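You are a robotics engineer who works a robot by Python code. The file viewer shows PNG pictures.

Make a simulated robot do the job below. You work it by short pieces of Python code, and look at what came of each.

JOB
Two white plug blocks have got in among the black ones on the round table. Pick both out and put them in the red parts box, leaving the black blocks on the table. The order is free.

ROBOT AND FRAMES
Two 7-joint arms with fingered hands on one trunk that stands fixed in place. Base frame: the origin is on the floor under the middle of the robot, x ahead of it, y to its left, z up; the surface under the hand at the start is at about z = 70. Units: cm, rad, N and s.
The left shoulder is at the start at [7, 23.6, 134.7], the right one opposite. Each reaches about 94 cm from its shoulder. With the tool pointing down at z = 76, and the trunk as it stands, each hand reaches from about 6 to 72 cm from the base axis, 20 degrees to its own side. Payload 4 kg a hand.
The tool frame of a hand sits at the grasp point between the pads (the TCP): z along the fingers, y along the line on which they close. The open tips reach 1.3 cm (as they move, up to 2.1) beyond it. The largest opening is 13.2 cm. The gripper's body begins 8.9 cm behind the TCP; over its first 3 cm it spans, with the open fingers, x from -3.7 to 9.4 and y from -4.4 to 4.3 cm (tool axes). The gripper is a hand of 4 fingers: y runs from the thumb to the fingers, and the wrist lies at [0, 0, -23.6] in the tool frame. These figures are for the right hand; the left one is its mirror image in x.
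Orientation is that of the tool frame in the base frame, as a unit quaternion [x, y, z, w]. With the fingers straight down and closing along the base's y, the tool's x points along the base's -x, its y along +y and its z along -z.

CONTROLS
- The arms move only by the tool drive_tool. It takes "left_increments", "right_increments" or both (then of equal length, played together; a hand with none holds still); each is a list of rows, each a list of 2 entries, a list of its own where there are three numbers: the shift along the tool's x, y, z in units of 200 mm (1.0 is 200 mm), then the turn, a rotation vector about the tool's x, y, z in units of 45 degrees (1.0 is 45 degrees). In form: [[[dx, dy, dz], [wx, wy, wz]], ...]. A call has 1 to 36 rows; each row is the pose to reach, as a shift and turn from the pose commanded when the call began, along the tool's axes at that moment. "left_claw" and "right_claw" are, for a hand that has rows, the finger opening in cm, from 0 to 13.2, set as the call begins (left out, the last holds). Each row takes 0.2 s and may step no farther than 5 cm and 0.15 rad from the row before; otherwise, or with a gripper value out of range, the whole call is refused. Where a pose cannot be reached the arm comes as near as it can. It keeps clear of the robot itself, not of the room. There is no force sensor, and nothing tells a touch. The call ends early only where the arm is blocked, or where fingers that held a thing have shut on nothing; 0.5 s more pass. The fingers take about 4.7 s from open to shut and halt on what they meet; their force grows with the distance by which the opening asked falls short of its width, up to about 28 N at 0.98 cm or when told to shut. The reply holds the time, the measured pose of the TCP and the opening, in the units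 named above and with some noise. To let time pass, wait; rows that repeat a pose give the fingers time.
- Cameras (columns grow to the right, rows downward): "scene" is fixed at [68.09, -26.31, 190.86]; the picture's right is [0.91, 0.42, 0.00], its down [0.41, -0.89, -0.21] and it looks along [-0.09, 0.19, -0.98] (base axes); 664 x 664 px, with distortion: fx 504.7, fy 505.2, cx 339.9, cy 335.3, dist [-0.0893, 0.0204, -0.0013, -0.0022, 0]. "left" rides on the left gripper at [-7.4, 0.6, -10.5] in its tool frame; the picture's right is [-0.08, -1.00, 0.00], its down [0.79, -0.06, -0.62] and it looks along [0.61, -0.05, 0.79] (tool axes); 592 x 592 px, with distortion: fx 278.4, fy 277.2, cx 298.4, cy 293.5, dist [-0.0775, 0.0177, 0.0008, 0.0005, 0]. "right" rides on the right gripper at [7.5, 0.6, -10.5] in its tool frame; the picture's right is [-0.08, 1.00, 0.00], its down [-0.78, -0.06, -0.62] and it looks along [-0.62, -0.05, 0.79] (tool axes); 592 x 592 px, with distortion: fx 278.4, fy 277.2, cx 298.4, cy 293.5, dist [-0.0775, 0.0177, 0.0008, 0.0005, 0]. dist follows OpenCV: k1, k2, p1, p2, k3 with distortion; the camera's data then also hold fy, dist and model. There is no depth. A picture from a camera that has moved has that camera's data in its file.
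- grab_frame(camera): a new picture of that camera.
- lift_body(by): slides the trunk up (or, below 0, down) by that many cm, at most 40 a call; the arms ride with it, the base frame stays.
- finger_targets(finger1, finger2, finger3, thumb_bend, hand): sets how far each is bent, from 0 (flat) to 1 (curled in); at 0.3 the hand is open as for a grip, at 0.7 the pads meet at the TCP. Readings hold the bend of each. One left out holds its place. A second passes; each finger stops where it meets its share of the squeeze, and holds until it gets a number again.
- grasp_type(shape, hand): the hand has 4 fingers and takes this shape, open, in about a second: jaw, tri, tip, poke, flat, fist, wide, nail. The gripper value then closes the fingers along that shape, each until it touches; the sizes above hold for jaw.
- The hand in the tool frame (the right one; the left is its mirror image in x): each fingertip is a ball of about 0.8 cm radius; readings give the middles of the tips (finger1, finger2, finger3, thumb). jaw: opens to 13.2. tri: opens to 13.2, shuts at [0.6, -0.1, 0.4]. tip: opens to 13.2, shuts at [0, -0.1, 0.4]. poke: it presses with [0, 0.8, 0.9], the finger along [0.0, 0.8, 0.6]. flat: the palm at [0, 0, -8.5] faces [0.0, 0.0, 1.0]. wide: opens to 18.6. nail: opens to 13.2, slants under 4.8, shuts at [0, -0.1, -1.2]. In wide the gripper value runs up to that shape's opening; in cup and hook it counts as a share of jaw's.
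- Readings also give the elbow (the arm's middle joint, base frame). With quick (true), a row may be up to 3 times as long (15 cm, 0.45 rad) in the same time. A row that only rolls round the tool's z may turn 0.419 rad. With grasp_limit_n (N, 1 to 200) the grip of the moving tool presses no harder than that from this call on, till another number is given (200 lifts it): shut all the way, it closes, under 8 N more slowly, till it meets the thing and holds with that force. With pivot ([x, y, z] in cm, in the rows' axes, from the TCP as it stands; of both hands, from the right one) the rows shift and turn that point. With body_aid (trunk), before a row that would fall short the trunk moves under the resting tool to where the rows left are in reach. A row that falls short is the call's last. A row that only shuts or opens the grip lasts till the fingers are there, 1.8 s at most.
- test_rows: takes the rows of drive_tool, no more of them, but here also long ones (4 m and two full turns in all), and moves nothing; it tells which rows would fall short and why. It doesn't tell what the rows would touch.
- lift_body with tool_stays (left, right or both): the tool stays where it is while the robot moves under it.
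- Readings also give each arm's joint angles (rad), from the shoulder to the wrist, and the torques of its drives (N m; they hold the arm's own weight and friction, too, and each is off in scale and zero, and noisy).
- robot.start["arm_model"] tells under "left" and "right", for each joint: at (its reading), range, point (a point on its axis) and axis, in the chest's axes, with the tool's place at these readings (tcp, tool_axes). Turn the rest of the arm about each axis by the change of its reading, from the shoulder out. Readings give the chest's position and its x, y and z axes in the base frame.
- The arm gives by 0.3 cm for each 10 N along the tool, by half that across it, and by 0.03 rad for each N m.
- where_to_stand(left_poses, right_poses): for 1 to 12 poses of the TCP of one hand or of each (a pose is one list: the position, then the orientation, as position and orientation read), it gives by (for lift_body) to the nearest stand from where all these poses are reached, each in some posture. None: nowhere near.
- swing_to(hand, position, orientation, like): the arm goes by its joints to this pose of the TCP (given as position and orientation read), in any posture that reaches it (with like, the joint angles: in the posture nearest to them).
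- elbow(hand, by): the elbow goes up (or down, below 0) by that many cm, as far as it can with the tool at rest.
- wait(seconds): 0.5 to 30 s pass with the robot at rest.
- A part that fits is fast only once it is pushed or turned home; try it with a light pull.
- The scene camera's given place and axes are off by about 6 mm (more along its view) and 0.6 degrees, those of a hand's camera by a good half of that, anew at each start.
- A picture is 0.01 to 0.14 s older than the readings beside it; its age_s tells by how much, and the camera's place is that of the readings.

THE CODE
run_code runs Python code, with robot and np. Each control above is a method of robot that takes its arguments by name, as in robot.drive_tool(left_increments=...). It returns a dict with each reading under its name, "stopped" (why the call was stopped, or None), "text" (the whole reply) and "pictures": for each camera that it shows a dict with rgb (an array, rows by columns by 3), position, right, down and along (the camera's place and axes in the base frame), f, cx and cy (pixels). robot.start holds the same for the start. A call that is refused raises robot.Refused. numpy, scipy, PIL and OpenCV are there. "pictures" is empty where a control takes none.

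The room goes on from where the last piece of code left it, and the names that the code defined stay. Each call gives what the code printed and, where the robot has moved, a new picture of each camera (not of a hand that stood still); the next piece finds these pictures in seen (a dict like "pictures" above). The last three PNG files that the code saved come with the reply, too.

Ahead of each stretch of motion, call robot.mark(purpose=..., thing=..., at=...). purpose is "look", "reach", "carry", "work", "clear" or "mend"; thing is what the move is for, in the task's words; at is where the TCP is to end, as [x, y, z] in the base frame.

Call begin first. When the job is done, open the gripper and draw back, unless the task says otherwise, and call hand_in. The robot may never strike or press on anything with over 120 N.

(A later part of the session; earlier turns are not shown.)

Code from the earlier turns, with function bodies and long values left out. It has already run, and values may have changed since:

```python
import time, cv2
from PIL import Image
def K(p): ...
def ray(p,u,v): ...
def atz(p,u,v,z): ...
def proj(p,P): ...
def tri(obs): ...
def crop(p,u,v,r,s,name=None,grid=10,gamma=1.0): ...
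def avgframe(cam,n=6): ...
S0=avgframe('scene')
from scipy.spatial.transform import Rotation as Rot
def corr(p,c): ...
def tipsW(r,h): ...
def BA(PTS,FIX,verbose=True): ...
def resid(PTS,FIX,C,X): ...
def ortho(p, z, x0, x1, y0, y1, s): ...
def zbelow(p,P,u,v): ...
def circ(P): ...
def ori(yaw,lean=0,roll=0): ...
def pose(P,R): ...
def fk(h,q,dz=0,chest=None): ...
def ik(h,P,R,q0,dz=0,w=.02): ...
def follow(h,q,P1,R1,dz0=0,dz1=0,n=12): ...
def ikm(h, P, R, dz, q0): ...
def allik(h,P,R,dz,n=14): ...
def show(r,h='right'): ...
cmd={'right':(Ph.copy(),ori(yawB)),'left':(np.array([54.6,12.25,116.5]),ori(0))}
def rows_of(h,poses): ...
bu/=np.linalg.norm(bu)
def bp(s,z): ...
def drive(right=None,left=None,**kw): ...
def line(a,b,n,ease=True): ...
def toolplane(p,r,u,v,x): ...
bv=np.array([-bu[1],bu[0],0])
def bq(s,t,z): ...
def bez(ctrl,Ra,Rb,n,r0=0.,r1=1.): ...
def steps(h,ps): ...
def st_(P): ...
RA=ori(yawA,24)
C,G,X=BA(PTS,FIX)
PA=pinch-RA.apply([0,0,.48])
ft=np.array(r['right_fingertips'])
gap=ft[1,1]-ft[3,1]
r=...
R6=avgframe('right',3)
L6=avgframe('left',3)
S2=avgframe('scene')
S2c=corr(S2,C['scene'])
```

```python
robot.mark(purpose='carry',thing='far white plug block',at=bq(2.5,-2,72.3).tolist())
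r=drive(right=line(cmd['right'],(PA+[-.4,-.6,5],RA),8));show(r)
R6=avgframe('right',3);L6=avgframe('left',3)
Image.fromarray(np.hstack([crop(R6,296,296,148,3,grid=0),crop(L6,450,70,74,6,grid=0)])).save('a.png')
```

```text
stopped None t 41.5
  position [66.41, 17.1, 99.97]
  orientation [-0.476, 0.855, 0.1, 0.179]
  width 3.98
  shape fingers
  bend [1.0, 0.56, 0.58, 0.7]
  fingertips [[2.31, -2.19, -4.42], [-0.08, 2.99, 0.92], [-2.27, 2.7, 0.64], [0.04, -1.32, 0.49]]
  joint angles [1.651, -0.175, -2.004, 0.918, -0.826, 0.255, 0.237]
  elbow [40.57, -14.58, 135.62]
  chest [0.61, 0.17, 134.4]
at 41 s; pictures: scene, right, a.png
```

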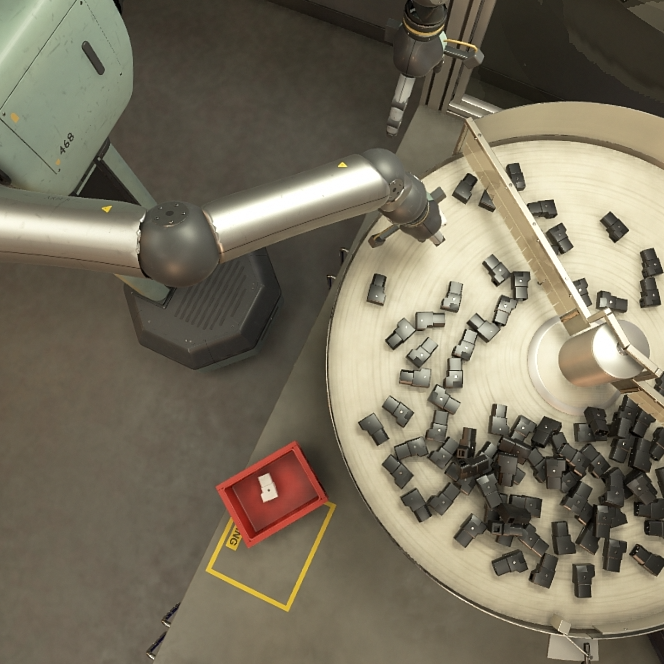

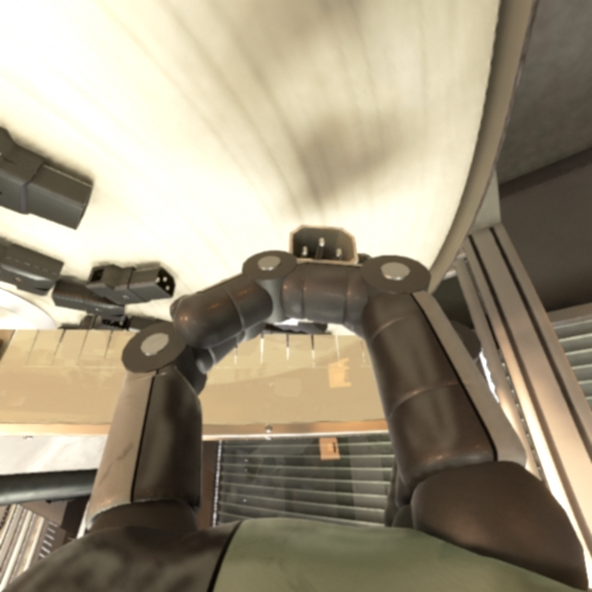

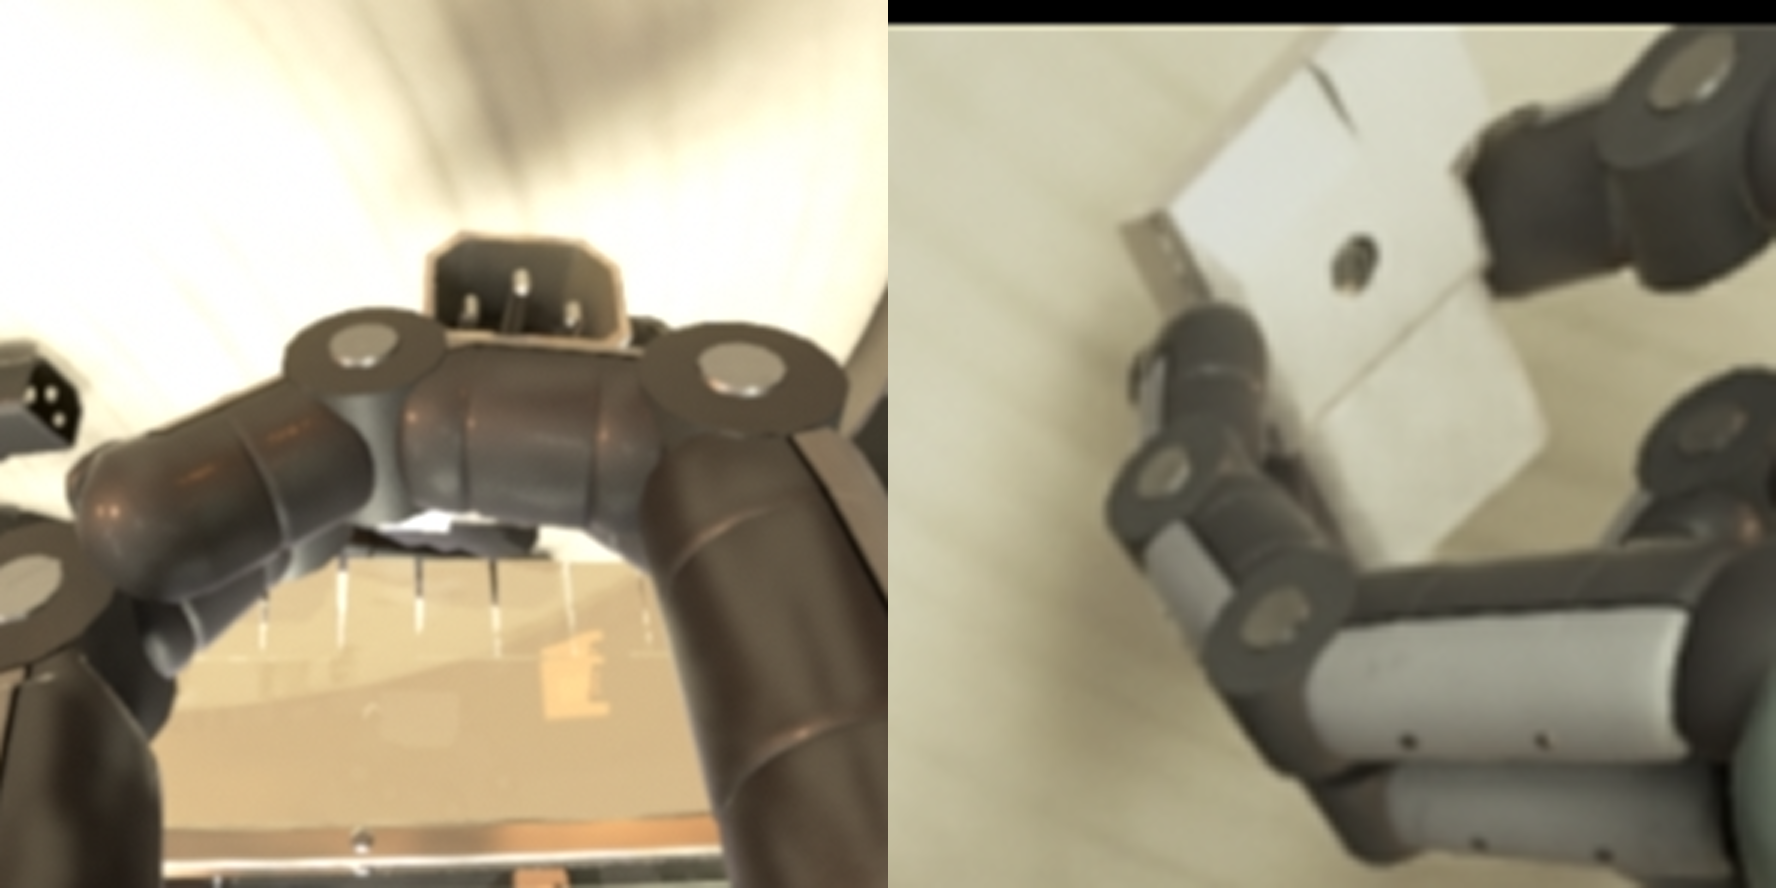

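```python
Rn=Rot.from_quat(r['right_orientation']);Pn=np.array(r['right_position'])
R6c=corr(R6,C['right']);L6c=corr(L6,C['left'])
N,e=tri([(R6c,290.5,257.5),(L6c,376+(1547-888)/6-.5,-4+438/6-.5)]);print('nose top corner',N,e,Rn.inv().apply(N-Pn))
for z in (100.3,100.7): print(atz(L6c,376+(1355-888)/6-.5,-4+263/6-.5,z),atz(L6c,376+(1168-888)/6-.5,-4+208/6-.5,z))
print(toolplane(R6c,r,154,344,1.1),toolplane(R6c,r,395,270,3.4),toolplane(R6c,r,268,262,3.25))
bc=np.mean([X['box%d'%i] for i in (1,2,3,4)],0)
ch=[[(0,-1.32,.49,.85),(0,-2.4,-1.9,1.1),(0,-4.3,-4.7,1.3),(0,-2.8,-9.5,1.7)],[(0,-2.3,.45,.85),(0,-3.3,-1.9,1.1),(0,-5.1,-4.8,1.3),(0,-2.8,-9.5,1.7)],
[(0,3.2,.7,.85),(0,4.1,-1.9,1.1),(0,4.8,-4.9,1.3),(0,2.8,-9.5,1.7)],[(-2.3,3.2,.6,.85),(-2.3,4.1,-1.9,1.1),(-2.3,4.8,-4.9,1.3),(-2.3,2.8,-9.5,1.7)],
[(2.3,-2.2,-4.4,.85),(2.3,-.4,-3.2,1.15),(2.3,2.4,-4.2,1.35),(2.3,2.8,-9.5,1.7)],[(3,.6,-10.7,1.3),(8,.6,-10.7,1.8)]]
SP=np.vstack([np.linspace(a,b,5) for c in ch for a,b in zip(c,c[1:])])
Rb=Rot.from_euler('x',6,degrees=True)*Rot.from_euler('y',28,degrees=True)
BK=Rb.apply([(x,y,z) for x,y in ((2.8,1.3),(2.8,-1.3),(1.4,-1.3),(0,-1.4),(-1,-2.1),(-2.8,-2.1),(-2.8,1.4)) for z in (-.95,.95)])+[0,.85,.5]
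print(Rb.apply([2.8,-1.3,-.9])+[0,.85,.5])
SP=np.vstack([SP,np.c_[BK,np.zeros(len(BK))]])
polyB=np.array([[60,-44.5],[55.9,-40.7],[54.1,-42.6],[57.6,-47.1]],np.float32)
def clear(s,t,yaw,lean,roll):
    R=ori(yaw,lean,roll);W=R.apply(SP[:,:3]);z=70.85-(W[:,2]-SP[:,3]).min();P=bq(s,t,z);W=W+P
    ss=(W-bc)@bu;tt=(W-bc)@bv;dw=np.minimum(8.6-abs(ss),6.07-abs(tt));dz=np.maximum(W[:,2]-77.85,0)
    dw=np.where(dz>0,np.hypot(np.maximum(dw,0),dz),dw)-SP[:,3]
    lo=W[:,2]<75.5
    db=np.array([-cv2.pointPolygonTest(polyB,(float(w[0]),float(w[1])),True) for w in W[lo]]);dz=np.maximum(W[lo,2]-72.75,0)
    db=np.where(dz>0,np.hypot(np.maximum(db,0),dz),db)-SP[lo,3]
    return dw.min(),db.min(),z
from scipy.optimize import minimize
for lean in (15,20):
  for roll in (0,-6,-12):
    for yaw in (-50,-35,-20):
        o=minimize(lambda x:-min(clear(*x,yaw,lean,roll)[0],clear(*x,yaw,lean,roll)[1]+.4),[2.5,-1.5],method='Nelder-Mead')
        print(lean,roll,yaw,o.x,np.array(clear(*o.x,yaw,lean,roll)))
```

```text
nose top corner [ 65.27  15.29 100.23] [0.04481954791911827, 0.04481954791913277] [ 1.85  0.02 -1.1 ]
[ 66.78  18.62 100.3 ] [ 67.06  21.2  100.3 ]
[ 66.72  18.79 100.7 ] [ 67.    21.34 100.7 ]
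[ 1.1  -4.21 -4.49] [ 3.4   2.83 -4.58] [ 3.25 -0.38 -3.6 ]
[ 2.05 -0.22 -1.73]
15 0 -50 [-0.13 -2.01] [ 0.08 -0.32 73.02]
15 0 -35 [ 0.88 -2.23] [ 0.62  0.22 73.02]
15 0 -20 [ 1.73 -2.08] [ 0.75  0.35 73.02]
15 -6 -50 [ 2.9  -2.23] [-0.06 -0.46 72.8 ]
15 -6 -35 [ 0.89 -2.3 ] [ 0.63  0.23 72.8 ]
15 -6 -20 [ 2.28 -2.04] [ 0.78  0.38 72.8 ]
15 -12 -50 [ 3.39 -2.16] [ 0.09 -0.31 72.91]
15 -12 -35 [ 0.93 -2.33] [ 0.67  0.27 72.91]
15 -12 -20 [ 2.71 -1.93] [ 0.88  0.48 72.91]
20 0 -50 [-0.2  -2.08] [ 0.02 -0.38 72.78]
20 0 -35 [ 1.03 -2.36] [ 0.45  0.24 72.78]
20 0 -20 [ 2.   -1.73] [ 0.45  0.05 72.78]
20 -6 -50 [ 2.89 -2.39] [-0.19 -0.59 72.56]
20 -6 -35 [ 1.44 -2.11] [ 0.24 -0.15 72.56]
20 -6 -20 [ 2.5 -1.5] [ 0.24 -0.09 72.56]
20 -12 -50 [ 2.5 -1.5] [ 0.24 -0.94 72.67]
20 -12 -35 [ 1.44 -2.11] [ 0.24 -0.1  72.67]
20 -12 -20 [ 2.5 -1.5] [ 0.24 -0.1  72.67]
at 41 s; pictures: none, as the robot has not moved
```

```python
E2=bq(2.35,-2.05,72.9);RE2=ori(-20,15,-8);H2=E2+[0,0,9]
path=bez([cmd['right'][0],[62,0,104],[58,-25,106],[H2[0],H2[1],108],H2],RA,RE2,30,.1,.92)
print(steps('right',path))
print([(round(P[2]),round(np.linalg.norm(P[:2]-[105,5.6])-50.3)) for P,R in path])
t=robot.test_rows(right_increments=rows_of('right',path+[(E2-[0,0,.5],RE2)]));print(t['text'])
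if 'short' not in t['text']:
    robot.mark(purpose='carry',thing='far white plug block',at=E2.tolist())
    r=drive(right=path);show(r);print(st_(np.array(r['right_position'])))
```

```text
(np.float64(3.7362359921417907), 0.08091287555054497)
[(100, -10), (100, -10), (100, -10), (101, -10), (101, -10), (102, -10), (102, -9), (102, -9), (103, -8), (103, -7), (104, -6), (104, -5), (104, -3), (104, -1), (104, 0), (104, 3), (103, 5), (103, 7), (101, 9), (99, 11), (97, 12), (95, 13), (92, 14), (90, 14), (87, 14), (86, 15), (84, 15), (83, 15), (82, 15), (82, 15)]
every row is in reach
right fingertips at the last pose, as now bent (base frame): [[58.0, -44.5, 75.7], [63.2, -40.2, 72.0], [65.1, -41.2, 72.8], [61.8, -44.3, 71.8]]
stopped None t 48.4
  position [61.97, -43.11, 81.84]
  orientation [0.161, 0.976, 0.046, 0.141]
  width 3.99
  shape fingers
  bend [1.0, 0.56, 0.58, 0.7]
  fingertips [[2.31, -2.19, -4.42], [-0.08, 2.99, 0.92], [-2.27, 2.7, 0.64], [0.04, -1.32, 0.49]]
  joint angles [1.389, 0.897, -2.075, 1.246, -0.63, 0.003, 0.747]
  elbow [30.12, -49.12, 128.94]
  chest [0.48, -0.1, 134.63]
[ 2.29 -2.04 81.84]
at 48 s; pictures: scene, right
```

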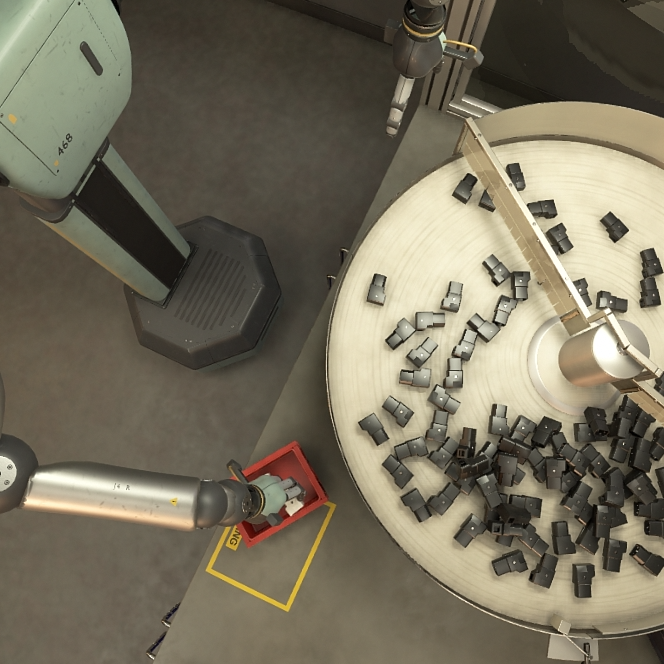

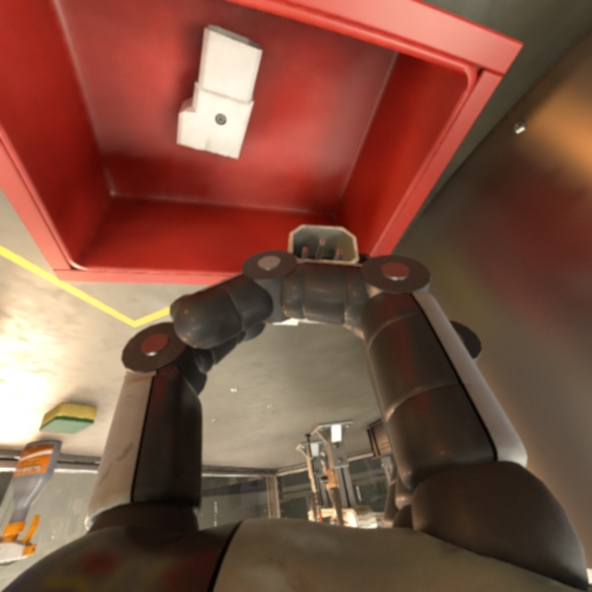

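```python
S3=avgframe('scene');S3c=corr(S3,C['scene']);R7=avgframe('right',3);R7c=corr(R7,C['right'])
im=ortho(S3c,81.6,52,72,-53,-33,45)
pl=np.array([[(-33-P[1])*45,(72-P[0])*45] for P in (bq(8.6,6.07,0),bq(8.6,-6.07,0),bq(-8.6,-6.07,0),bq(-8.6,6.07,0))]).astype(np.int32)
cv2.polylines(im,[pl],True,(0,255,0),1);Image.fromarray(im).save('a.png')
print(proj(R7c,[X['box1'],X['box3']]),[st_(atz(R7c,u,v,77.85)) for u,v in ((150,268),(230,272),(420,168),(375,248))])
```

```text
[[523.17  46.11]
 [ 60.34 282.17]] [array([-4.74, -5.89, 77.85]), array([-0.17, -5.99, 77.85]), array([ 8.51,  2.15, 77.85]), array([ 8.56, -3.22, 77.85])]
at 48 s; pictures: a.png
```

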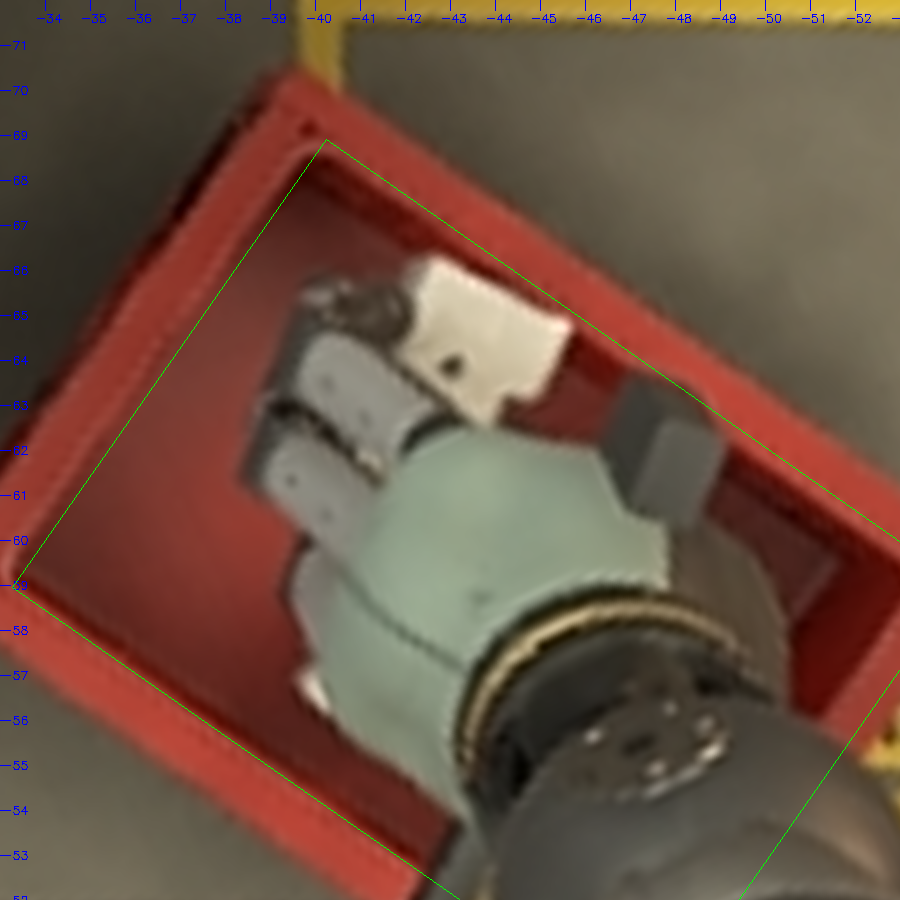

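```python
print(clear(2.6,-1.45,-20,15,-8))
E2=bq(2.6,-1.5,72.85);M=bq(2.6,-1.3,80)
robot.mark(purpose='carry',thing='far white plug block',at=E2.tolist())
r=drive(right=bez([cmd['right'][0],M+[0,0,1],M,E2],RE2,RE2,9));show(r);print(st_(np.array(r['right_position'])),r['right_joint torques'])
if not r['stopped'] and np.linalg.norm(E2-r['right_position'])<.6:
    robot.mark(purpose='clear',thing='far white plug block',at=E2.tolist())
    r=robot.finger_targets(hand='right',finger2=.54,finger3=.55,thumb_bend=.63);show(r)
R8=avgframe('right',2);S4=avgframe('scene',3)
Image.fromarray(np.hstack([crop(R8,296,296,148,3,grid=0),crop(S4,275,495,74,6,grid=0)])).save('a.png')
```

```text
(np.float64(0.6355530658804585), np.float64(0.02084498225059206), np.float64(72.83903564111476))
stopped None t 50.5
  position [61.74, -42.39, 72.92]
  orientation [0.161, 0.976, 0.046, 0.142]
  width 3.99
  shape fingers
  bend [1.0, 0.56, 0.58, 0.7]
  fingertips [[2.31, -2.19, -4.42], [-0.08, 2.99, 0.92], [-2.27, 2.7, 0.64], [0.06, -1.17, 0.56]]
  joint angles [1.168, 0.74, -2.051, 0.974, -0.48, 0.061, 0.719]
  elbow [31.75, -44.74, 122.56]
  chest [0.47, -0.06, 134.63]
[ 2.74 -1.44 72.92] [21.69, 1.36, 6.27, -4.94, 0.61, -0.24, 0.04]
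stopped None t 51.8
  position [61.73, -42.41, 72.61]
  orientation [0.161, 0.976, 0.046, 0.141]
  width 3.76
  shape fingers
  bend [1.0, 0.52, 0.55, 0.63]
  fingertips [[2.31, -2.19, -4.42], [0.01, 3.67, 0.82], [-2.3, 3.17, 0.47], [-0.05, -2.18, 0.4]]
  joint angles [1.166, 0.74, -2.051, 0.972, -0.48, 0.061, 0.721]
  elbow [31.75, -44.74, 122.56]
  chest [0.49, -0.08, 134.63]
at 52 s; pictures: scene, right, a.png
```

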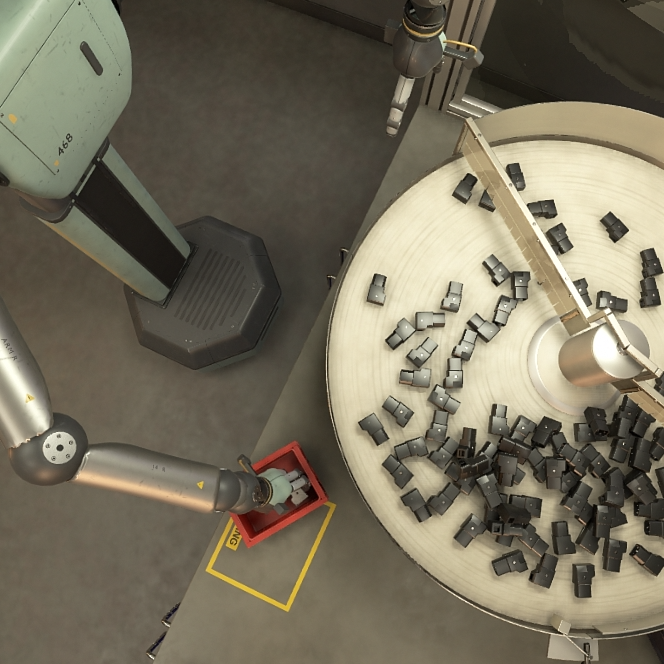

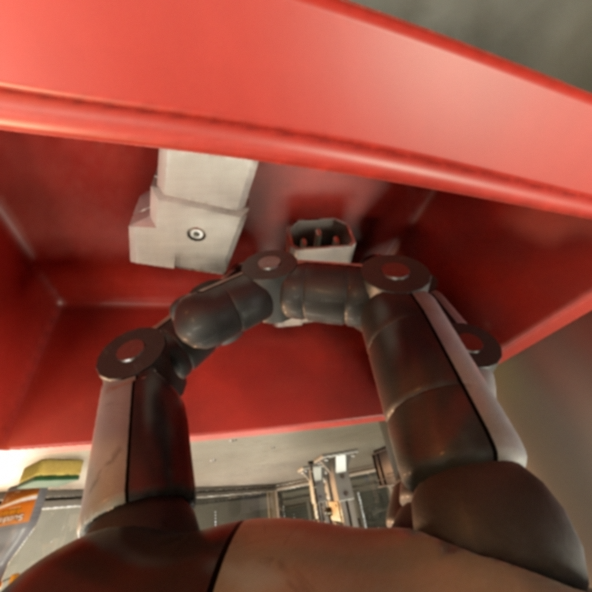

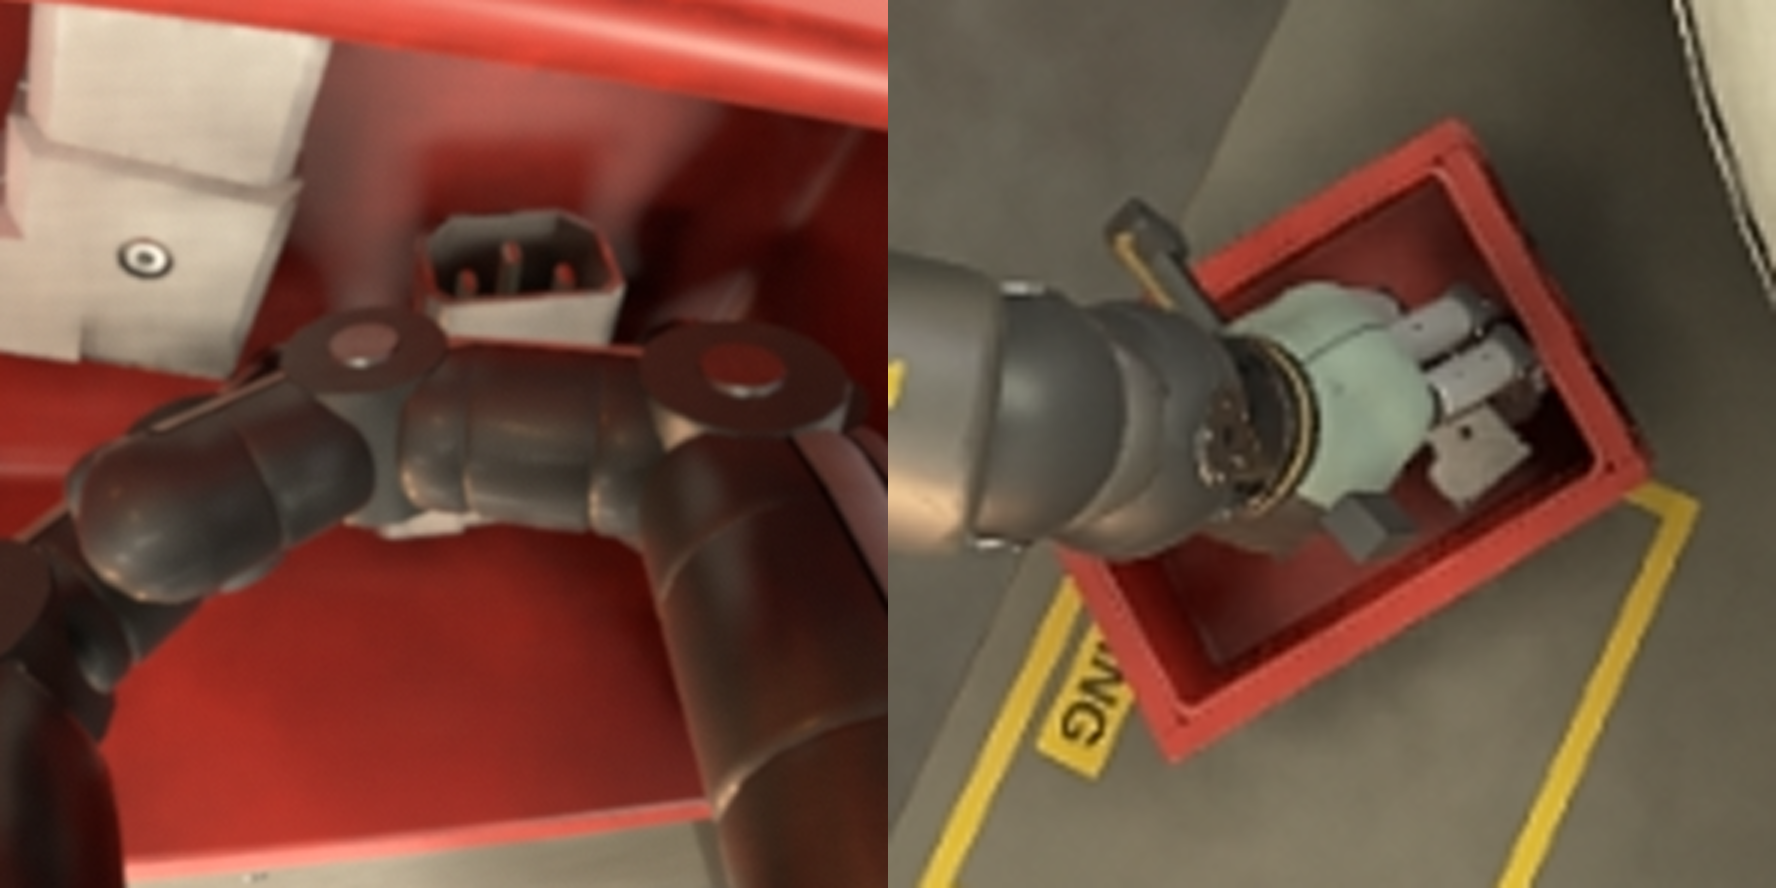

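```python
F=np.array([47.,-43,101.])
robot.mark(purpose='clear',thing='red parts box',at=F.tolist())
U=bq(2.1,-1.3,82.5)
r=drive(right=line(cmd['right'],(U,RE2),7))
if not r['stopped']:
    r=drive(right=bez([U,U+[0,0,10],F],RE2,ori(-20,5,0),14),right_claw=13.2)
show(r)
S5=avgframe('scene',4)
d=np.abs(S5['rgb'].astype(int)-S0['rgb']).astype(np.uint8)
Image.fromarray(np.hstack([crop(S5,275,495,83,4,grid=0),np.clip(d.astype(int)*2,0,255).astype(np.uint8)])).save('a.png')
```

```text
stopped None t 57.0
  position [46.84, -43.13, 101.0]
  orientation [0.174, 0.984, -0.007, 0.044]
  width 13.19
  shape jaw
  bend [0.3, 0.3, 0.3, 0.3]
  fingertips [[2.28, 7.34, 0.58], [0.1, 7.37, 0.66], [-2.31, 7.39, 0.45], [-0.02, -7.61, 0.45]]
  joint angles [1.848, 1.274, -1.988, 1.915, -1.347, -0.052, 0.974]
  elbow [19.86, -55.73, 136.98]
  chest [0.56, -0.13, 134.91]
at 57 s; pictures: scene, right, a.png
```

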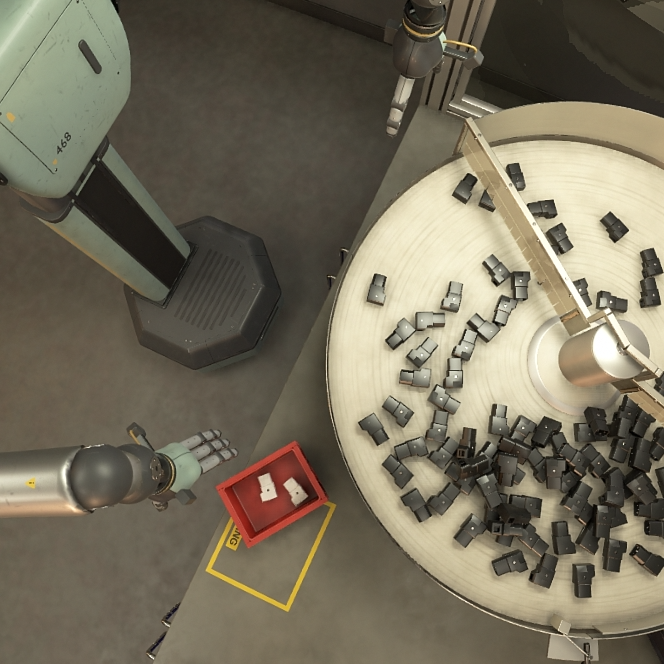

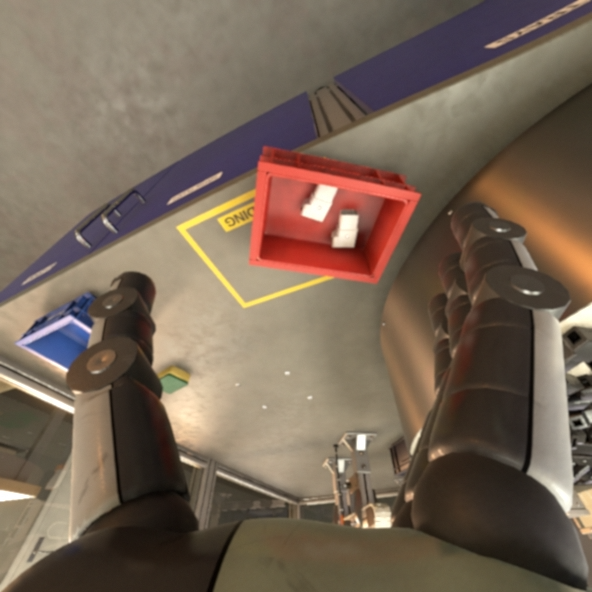

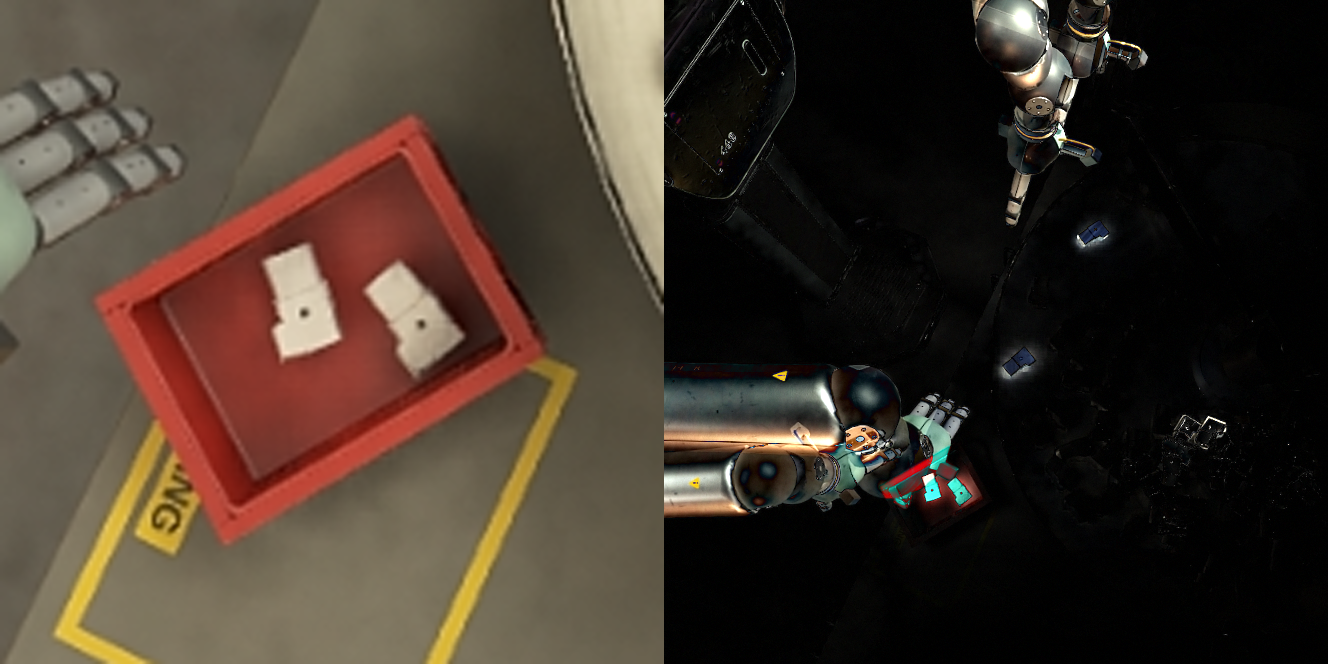

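Request:
hand_in()

```text
Handed in.
```

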